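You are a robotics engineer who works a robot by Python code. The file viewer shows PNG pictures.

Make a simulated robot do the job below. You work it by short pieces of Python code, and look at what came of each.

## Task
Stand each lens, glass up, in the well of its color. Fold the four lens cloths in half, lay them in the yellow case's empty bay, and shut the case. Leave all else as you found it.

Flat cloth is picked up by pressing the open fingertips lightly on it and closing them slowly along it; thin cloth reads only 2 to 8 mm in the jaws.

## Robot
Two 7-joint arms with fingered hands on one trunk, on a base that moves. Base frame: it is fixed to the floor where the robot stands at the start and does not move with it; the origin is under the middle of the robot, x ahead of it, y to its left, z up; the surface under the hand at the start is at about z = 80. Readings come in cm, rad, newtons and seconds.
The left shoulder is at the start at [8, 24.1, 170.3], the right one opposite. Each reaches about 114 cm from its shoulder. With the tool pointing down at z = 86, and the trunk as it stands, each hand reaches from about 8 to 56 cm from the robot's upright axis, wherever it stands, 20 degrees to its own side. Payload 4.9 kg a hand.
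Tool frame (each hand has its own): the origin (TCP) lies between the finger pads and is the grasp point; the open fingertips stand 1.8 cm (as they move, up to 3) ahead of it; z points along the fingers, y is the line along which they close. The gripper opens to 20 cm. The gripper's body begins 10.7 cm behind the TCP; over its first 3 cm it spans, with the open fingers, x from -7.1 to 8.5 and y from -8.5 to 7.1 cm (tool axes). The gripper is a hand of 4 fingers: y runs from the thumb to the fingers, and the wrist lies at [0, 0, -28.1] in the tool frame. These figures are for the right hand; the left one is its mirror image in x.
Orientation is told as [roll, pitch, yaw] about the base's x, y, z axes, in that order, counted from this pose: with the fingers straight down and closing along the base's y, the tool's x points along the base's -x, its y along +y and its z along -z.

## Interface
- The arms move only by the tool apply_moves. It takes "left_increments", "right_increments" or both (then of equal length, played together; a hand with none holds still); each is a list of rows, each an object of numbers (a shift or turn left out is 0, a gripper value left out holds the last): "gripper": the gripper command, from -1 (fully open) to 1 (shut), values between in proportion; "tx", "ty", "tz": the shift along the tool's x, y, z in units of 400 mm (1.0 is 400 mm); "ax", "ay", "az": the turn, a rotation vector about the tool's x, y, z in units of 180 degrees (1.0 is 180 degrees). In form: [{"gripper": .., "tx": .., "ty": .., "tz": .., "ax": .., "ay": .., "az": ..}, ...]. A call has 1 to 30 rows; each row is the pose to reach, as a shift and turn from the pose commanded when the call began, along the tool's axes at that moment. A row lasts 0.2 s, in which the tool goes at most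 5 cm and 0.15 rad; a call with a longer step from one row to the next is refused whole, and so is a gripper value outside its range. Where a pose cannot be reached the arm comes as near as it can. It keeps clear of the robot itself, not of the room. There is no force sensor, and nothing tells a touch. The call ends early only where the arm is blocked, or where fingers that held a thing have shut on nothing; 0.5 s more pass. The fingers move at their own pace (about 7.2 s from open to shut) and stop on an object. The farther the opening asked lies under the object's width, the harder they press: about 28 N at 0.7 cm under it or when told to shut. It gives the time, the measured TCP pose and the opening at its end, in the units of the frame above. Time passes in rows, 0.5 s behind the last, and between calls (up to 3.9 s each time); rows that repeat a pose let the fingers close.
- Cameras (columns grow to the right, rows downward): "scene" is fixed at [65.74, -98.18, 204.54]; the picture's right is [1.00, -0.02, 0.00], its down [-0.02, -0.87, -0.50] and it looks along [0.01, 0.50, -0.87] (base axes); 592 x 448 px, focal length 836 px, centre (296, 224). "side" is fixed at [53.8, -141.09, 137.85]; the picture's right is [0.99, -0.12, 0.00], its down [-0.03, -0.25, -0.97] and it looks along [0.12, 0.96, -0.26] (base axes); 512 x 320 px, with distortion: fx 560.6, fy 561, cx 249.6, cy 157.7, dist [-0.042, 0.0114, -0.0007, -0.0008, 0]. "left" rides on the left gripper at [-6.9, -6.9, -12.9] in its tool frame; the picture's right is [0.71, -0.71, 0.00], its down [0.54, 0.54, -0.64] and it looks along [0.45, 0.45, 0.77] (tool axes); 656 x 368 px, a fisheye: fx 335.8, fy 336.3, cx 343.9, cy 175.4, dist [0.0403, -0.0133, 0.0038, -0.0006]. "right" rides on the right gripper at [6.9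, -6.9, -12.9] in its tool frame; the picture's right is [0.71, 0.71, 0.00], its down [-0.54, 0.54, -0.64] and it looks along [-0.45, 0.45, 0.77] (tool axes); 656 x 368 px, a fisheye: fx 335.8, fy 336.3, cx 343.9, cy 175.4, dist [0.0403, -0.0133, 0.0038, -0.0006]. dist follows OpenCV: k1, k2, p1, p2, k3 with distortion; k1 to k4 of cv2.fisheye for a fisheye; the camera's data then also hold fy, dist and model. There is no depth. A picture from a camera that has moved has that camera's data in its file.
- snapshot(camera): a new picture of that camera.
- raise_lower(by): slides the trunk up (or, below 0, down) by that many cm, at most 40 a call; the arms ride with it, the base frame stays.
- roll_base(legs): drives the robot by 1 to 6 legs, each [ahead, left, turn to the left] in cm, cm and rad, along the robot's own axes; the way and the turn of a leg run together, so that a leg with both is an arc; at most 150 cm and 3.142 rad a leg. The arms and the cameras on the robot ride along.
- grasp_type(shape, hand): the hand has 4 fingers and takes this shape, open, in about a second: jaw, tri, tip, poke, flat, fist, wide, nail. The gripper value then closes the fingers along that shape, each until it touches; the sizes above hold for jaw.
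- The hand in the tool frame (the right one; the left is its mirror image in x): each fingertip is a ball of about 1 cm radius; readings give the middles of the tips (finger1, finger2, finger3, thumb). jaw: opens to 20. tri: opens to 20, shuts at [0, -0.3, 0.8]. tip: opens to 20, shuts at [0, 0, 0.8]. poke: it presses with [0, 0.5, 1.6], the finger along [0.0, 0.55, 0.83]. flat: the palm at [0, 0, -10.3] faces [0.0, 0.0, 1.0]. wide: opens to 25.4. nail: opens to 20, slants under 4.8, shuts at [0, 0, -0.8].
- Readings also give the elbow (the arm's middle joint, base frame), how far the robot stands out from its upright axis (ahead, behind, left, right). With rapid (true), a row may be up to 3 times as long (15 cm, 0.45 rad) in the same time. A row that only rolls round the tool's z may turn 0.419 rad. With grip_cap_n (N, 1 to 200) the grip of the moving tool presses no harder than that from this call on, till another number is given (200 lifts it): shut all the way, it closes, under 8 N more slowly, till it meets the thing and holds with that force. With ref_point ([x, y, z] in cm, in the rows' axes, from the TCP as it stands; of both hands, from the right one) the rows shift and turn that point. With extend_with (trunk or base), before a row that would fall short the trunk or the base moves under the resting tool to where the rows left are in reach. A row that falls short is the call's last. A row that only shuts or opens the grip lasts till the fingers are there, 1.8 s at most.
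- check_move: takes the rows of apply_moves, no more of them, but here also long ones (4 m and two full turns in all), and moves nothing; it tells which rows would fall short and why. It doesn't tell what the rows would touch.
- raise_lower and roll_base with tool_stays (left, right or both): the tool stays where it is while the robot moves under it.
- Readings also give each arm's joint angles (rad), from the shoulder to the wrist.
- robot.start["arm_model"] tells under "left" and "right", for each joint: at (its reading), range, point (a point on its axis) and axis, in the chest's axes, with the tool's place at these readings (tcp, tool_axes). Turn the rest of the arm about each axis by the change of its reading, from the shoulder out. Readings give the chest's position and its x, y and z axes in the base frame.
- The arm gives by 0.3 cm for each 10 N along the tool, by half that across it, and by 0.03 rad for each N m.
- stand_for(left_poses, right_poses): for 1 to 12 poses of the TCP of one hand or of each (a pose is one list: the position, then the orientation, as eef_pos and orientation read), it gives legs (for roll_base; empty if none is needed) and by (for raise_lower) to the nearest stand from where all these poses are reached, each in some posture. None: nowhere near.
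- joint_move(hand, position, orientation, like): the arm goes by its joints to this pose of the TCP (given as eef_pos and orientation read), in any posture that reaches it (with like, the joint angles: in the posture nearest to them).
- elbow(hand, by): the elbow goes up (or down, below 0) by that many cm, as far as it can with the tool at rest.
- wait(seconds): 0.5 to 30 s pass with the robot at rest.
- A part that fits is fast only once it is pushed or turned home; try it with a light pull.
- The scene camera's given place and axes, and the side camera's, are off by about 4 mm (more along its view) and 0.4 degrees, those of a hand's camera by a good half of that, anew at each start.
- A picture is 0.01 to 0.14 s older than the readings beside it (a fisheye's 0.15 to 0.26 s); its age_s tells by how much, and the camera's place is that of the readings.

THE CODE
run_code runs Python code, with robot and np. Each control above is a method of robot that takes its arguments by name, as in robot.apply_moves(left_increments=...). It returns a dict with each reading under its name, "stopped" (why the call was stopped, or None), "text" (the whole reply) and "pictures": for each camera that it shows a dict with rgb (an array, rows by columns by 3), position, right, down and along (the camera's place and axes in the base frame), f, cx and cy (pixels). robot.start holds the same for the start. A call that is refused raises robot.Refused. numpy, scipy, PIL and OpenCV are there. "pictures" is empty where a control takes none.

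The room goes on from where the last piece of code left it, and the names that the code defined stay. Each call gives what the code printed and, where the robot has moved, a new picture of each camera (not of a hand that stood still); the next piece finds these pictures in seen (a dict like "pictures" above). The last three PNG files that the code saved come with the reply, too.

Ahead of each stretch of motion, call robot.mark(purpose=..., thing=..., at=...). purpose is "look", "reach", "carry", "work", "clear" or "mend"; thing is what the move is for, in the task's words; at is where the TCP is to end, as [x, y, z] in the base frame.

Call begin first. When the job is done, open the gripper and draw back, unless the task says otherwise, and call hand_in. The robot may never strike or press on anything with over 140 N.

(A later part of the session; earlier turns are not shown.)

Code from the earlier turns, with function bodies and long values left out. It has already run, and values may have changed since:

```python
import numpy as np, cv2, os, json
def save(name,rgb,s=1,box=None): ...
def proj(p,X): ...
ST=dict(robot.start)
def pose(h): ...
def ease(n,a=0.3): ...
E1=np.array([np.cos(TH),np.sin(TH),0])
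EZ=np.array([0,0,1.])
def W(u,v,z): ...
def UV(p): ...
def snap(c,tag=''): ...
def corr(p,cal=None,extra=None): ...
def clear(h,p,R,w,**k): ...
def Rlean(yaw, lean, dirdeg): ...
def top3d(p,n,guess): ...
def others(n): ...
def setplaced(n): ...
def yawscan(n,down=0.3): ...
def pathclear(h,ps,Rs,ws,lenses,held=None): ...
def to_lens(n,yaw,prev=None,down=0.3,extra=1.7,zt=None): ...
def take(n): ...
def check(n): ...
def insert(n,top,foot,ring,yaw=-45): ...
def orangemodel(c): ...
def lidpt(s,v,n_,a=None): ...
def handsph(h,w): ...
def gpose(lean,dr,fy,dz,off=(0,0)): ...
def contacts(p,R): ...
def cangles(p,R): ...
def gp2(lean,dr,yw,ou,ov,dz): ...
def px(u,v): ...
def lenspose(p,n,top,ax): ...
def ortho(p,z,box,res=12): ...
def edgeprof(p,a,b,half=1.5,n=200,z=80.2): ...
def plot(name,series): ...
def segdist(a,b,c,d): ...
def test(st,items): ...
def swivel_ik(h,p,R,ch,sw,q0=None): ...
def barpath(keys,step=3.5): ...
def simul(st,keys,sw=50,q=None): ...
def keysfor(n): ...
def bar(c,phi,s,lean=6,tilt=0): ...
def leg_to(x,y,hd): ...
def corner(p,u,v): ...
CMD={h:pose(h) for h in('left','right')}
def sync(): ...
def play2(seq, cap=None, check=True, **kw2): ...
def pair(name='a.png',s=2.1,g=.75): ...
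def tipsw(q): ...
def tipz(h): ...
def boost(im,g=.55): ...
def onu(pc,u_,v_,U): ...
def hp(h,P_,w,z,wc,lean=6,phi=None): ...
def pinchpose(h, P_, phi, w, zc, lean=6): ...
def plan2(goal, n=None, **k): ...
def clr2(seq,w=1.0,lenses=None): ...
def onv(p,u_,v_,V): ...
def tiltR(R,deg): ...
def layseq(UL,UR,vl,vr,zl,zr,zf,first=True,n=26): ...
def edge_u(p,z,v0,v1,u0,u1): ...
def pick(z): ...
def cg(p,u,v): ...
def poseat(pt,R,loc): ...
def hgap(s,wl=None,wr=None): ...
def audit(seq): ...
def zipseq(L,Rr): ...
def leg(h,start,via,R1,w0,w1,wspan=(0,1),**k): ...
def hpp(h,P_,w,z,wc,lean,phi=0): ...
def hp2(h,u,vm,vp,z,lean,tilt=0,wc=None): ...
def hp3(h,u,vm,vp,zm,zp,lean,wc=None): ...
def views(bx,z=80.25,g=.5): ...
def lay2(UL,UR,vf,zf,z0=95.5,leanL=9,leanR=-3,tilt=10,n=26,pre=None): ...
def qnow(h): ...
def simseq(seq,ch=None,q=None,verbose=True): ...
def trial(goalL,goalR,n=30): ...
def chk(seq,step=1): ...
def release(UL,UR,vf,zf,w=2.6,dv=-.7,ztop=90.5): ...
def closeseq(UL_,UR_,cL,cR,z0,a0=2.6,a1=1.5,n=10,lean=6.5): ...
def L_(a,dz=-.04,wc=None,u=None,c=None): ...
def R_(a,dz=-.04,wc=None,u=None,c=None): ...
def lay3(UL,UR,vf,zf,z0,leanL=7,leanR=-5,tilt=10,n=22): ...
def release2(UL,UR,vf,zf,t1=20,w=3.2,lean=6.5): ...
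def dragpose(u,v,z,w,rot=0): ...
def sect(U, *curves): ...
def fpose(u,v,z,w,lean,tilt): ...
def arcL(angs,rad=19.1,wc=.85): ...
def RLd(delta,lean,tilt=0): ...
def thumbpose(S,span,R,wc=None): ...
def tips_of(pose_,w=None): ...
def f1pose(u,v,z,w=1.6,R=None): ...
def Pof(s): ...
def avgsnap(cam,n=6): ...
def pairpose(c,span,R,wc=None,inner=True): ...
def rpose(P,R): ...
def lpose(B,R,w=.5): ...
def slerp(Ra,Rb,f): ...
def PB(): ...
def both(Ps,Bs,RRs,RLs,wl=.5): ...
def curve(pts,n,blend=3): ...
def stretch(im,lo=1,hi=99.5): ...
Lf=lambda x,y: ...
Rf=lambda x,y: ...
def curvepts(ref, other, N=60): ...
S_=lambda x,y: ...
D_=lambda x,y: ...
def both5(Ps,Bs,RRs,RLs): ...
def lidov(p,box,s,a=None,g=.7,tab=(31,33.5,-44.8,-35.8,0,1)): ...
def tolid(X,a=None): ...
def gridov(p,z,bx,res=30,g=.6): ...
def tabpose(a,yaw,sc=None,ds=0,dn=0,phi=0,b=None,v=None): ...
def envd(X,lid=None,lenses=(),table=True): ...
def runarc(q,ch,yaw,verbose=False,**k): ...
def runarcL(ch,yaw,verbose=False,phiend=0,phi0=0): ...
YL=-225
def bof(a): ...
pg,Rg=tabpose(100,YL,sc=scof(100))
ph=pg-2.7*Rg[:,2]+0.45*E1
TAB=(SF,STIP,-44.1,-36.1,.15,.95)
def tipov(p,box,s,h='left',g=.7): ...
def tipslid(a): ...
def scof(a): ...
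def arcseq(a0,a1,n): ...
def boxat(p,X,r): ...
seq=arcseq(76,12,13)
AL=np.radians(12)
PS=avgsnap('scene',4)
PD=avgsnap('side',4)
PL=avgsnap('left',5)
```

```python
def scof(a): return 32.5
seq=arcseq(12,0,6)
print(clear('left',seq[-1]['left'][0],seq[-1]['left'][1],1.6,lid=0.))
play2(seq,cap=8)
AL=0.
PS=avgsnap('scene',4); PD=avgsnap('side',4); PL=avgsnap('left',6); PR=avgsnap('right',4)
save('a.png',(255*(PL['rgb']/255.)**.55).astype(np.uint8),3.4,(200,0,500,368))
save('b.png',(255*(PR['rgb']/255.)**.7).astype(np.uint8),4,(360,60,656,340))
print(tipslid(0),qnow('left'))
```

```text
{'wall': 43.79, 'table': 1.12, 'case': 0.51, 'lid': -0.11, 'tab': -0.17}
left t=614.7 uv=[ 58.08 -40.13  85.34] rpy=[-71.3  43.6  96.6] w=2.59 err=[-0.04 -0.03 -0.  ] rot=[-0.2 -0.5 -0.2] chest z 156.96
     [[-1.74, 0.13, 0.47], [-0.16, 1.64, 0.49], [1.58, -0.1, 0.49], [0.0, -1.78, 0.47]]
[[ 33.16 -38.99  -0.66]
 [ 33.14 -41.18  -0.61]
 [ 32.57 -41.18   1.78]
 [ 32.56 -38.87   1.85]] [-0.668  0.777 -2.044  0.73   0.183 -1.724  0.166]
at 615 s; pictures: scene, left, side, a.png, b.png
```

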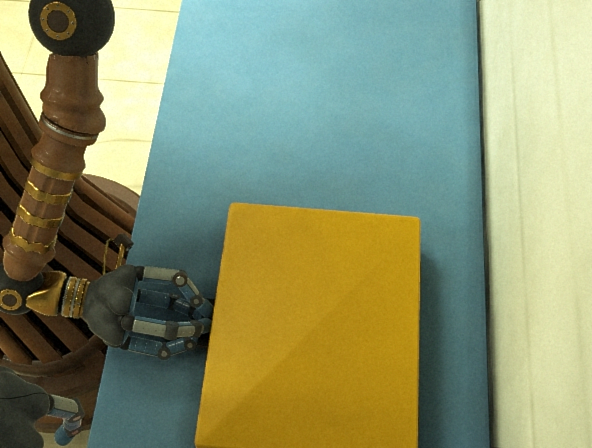

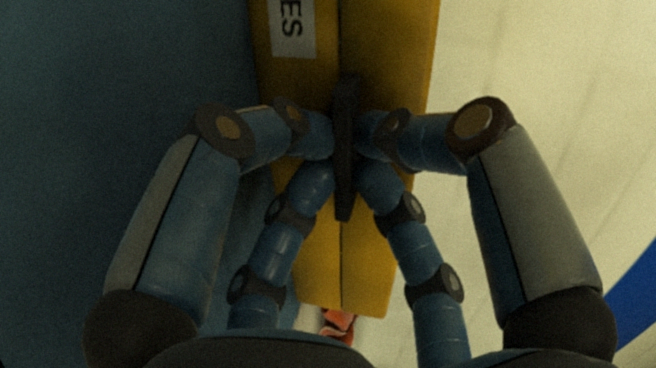

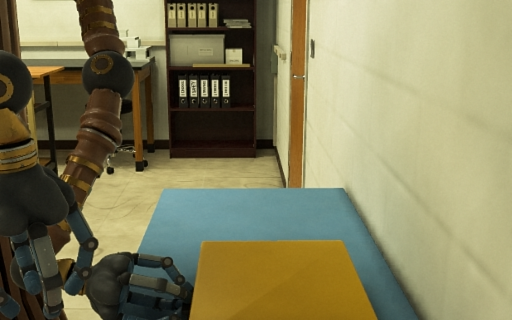

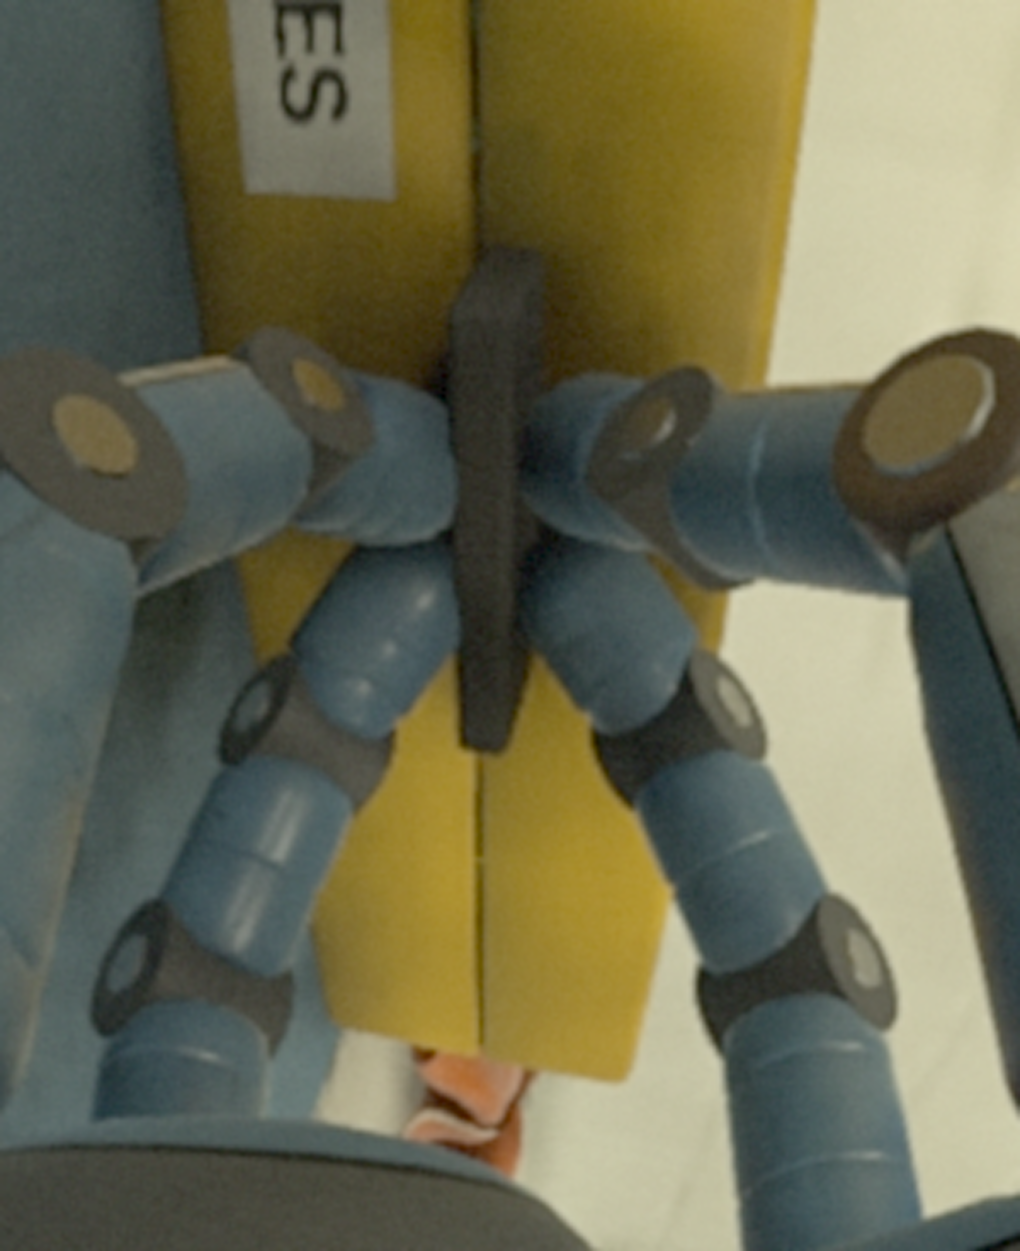

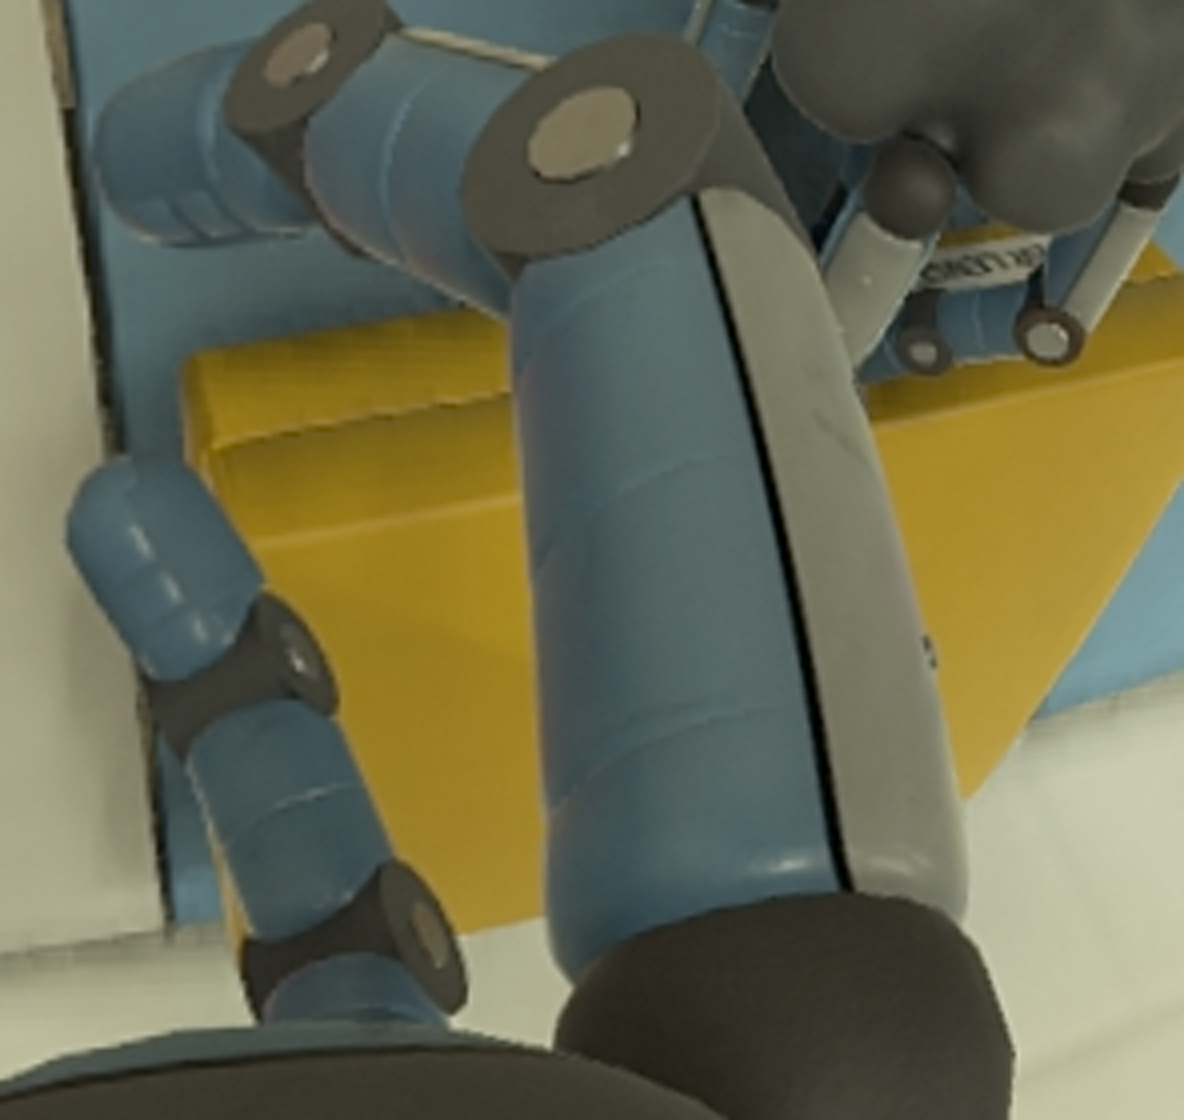

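```python
p0,R0=CMD['left']
first=[(p0-.15*E1,R0,2.5),(p0-.5*E1+.05*EZ,R0,2.9),(p0-1.8*E1+.25*EZ,R0,3.0)]
PEND=W(48,-27,102); REND=Rlean(YL,45,170)
rest=leg('left',first[-1],[p0-5*E1+1.6*EZ,PEND],REND,3,7,wspan=(.3,1),blend=3,rspan=(.1,1))
seq=[{'left':s} for s in first+rest]
for s in seq:
    c=clear('left',*s['left'],lid=0.); print(UV(s['left'][0]).round(1),c, round(hgap({'left':s['left'],'right':CMD['right']+(6,)}),1))
simseq(seq); t=chk(seq); print(t)
ok=t.startswith('every row') and min(min(clear('left',*s['left'],lid=0.).values()) for s in seq)>-.05
if ok:
    robot.mark(purpose='clear',thing="yellow case's lid",at=list(map(float,PEND)))
    play2(seq,cap=8)
    pair('a.png',1.6)
```

```text
[ 58.  -40.1  85.3] {'wall': 43.87, 'table': 0.89, 'case': 0.73, 'lid': -0.03, 'tab': 0.11} 18.2
[ 57.6 -40.1  85.4] {'wall': 44.17, 'table': 0.79, 'case': 1.13, 'lid': 0.27, 'tab': 0.27} 18.2
[ 56.3 -40.1  85.6] {'wall': 45.47, 'table': 0.99, 'case': 2.43, 'lid': 1.57, 'tab': 0.61} 17.9
[ 54.8 -40.   86.3] {'wall': 47.01, 'table': 1.72, 'case': 3.96, 'lid': 3.11, 'tab': 1.78} 17.2
[ 52.5 -38.5  88.8] {'wall': 49.14, 'table': 4.55, 'case': 6.7, 'lid': 5.43, 'tab': 4.32} 17.1
[ 51.5 -35.8  91.8] {'wall': 49.91, 'table': 7.79, 'case': 9.08, 'lid': 7.43, 'tab': 6.84} 18.8
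[ 50.4 -33.1  94.9] {'wall': 50.62, 'table': 10.84, 'case': 11.81, 'lid': 9.82, 'tab': 9.8} 21.1
[ 49.4 -30.5  98. ] {'wall': 51.3, 'table': 13.94, 'case': 14.76, 'lid': 12.35, 'tab': 13.26} 23.6
[ 48.4 -28.1 100.8] {'wall': 51.87, 'table': 16.73, 'case': 17.5, 'lid': 14.86, 'tab': 16.64} 25.1
[ 48. -27. 102.] {'wall': 52.01, 'table': 17.78, 'case': 18.76, 'lid': 16.07, 'tab': 18.2} 25.7
err {'left': np.float64(0.0)} gap 99 lim {'left': np.float64(0.04)}
   left [-0.07  1.16 -2.25  2.09  0.44 -1.94  0.39] elbow [ 63.  -6. 137.] shoulder [ 28.  12. 157.]
every row is in reach
left fingertips at the last pose, as now bent (base frame): [[44.3, -31.1, 100.5], [44.0, -33.3, 100.9], [45.8, -33.3, 102.6], [46.2, -31.1, 102.3]]
left t=618.0 uv=[ 48.09 -27.02 101.95] rpy=[-30.   35.3 119. ] w=6.99 err=[ 0.09 -0.02 -0.05] rot=[ 0.2 -0.1  0.1] chest z 156.86
     [[-4.48, 0.01, 0.85], [0.02, 4.51, 0.78], [4.37, -0.05, 0.76], [0.0, -4.52, 0.82]]
at 618 s; pictures: scene, left, side, a.png
```

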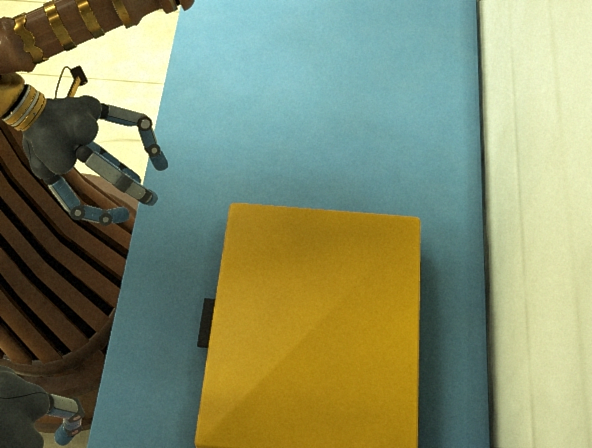

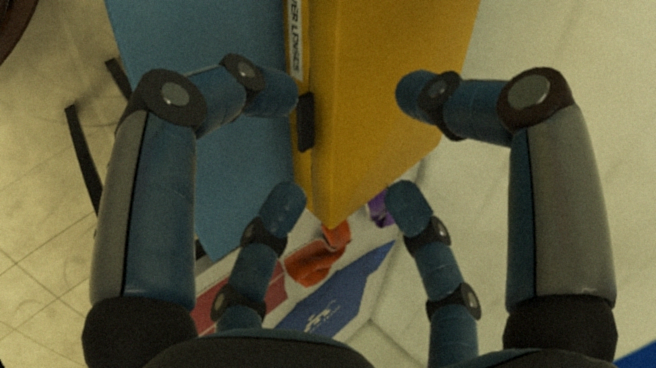

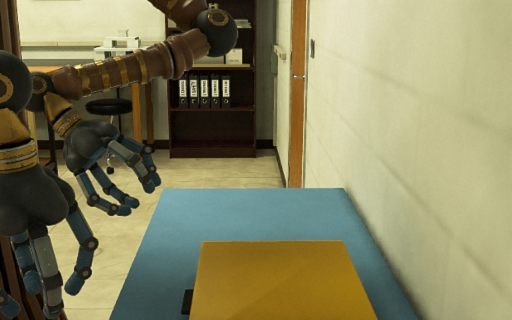

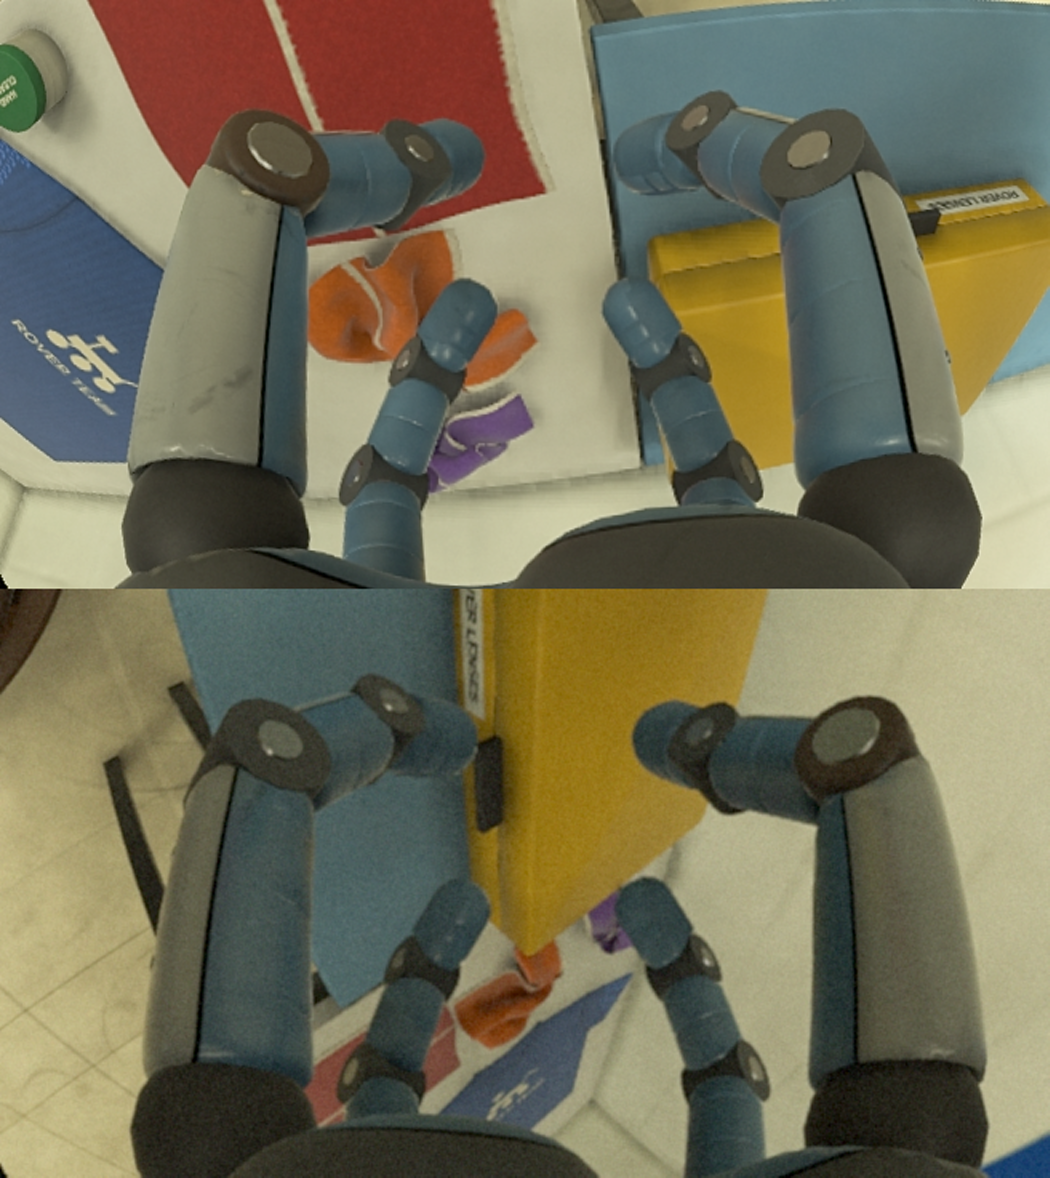

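```python
P0=robot.start['pictures']
save('a.png',np.hstack([P0['scene']['rgb'],snap('scene')['rgb']]),1.3)
save('b.png',np.hstack([P0['side']['rgb'],snap('side')['rgb']]),1.4)
```

```text
at 618 s; pictures: a.png, b.png
```

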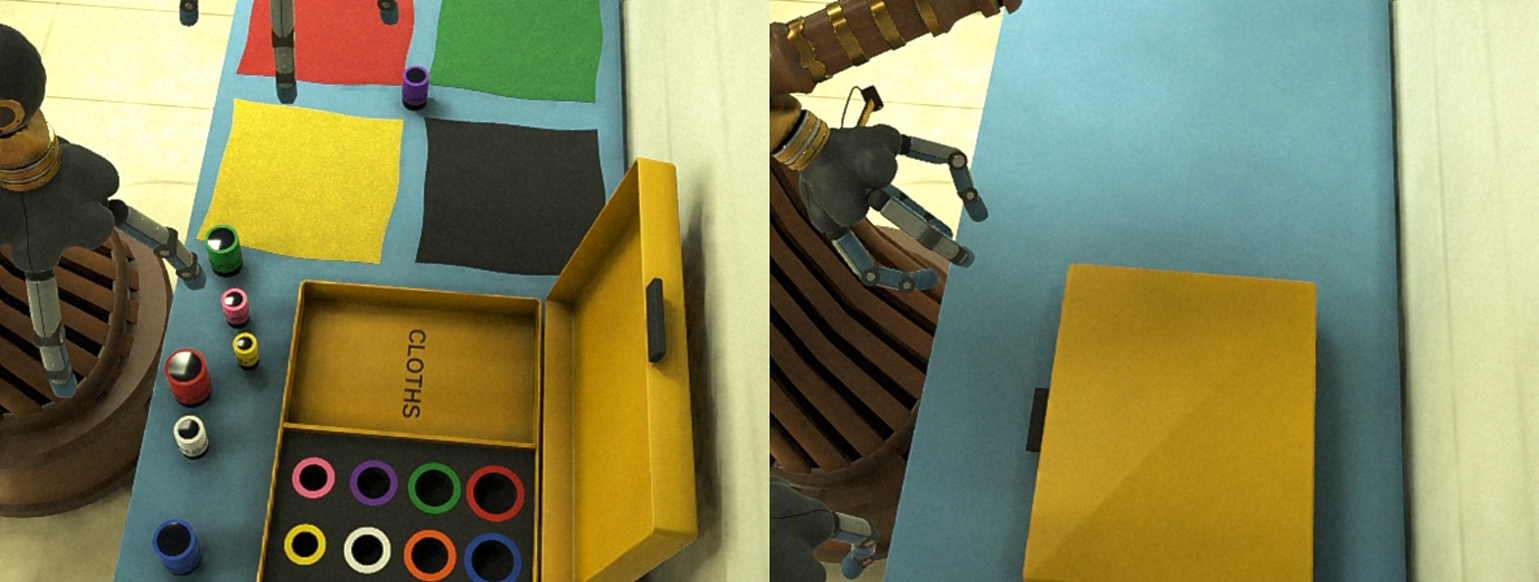

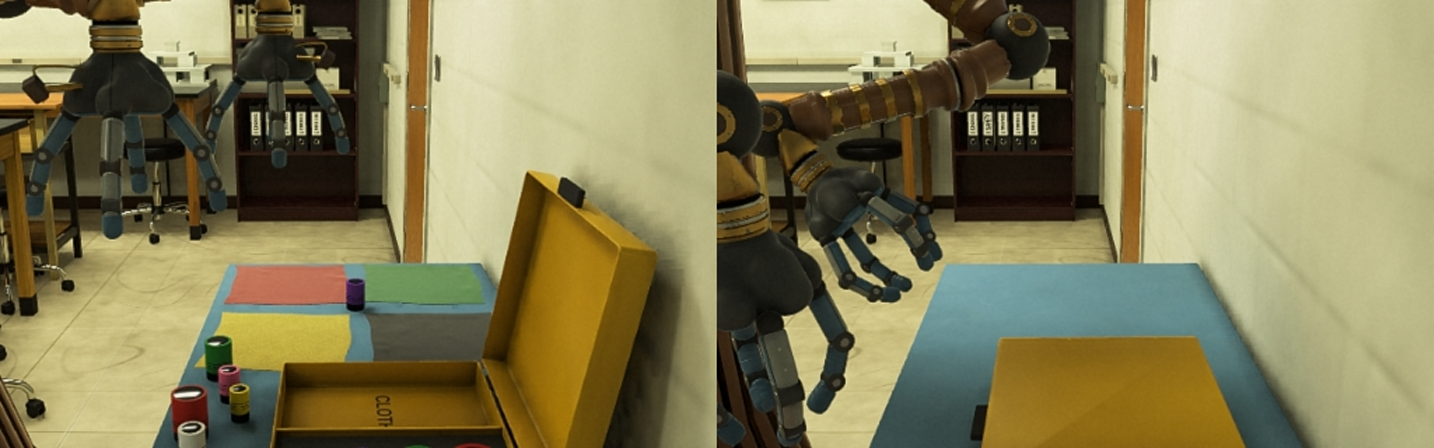

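Request:
hand_in()

```text
Handed in.
```

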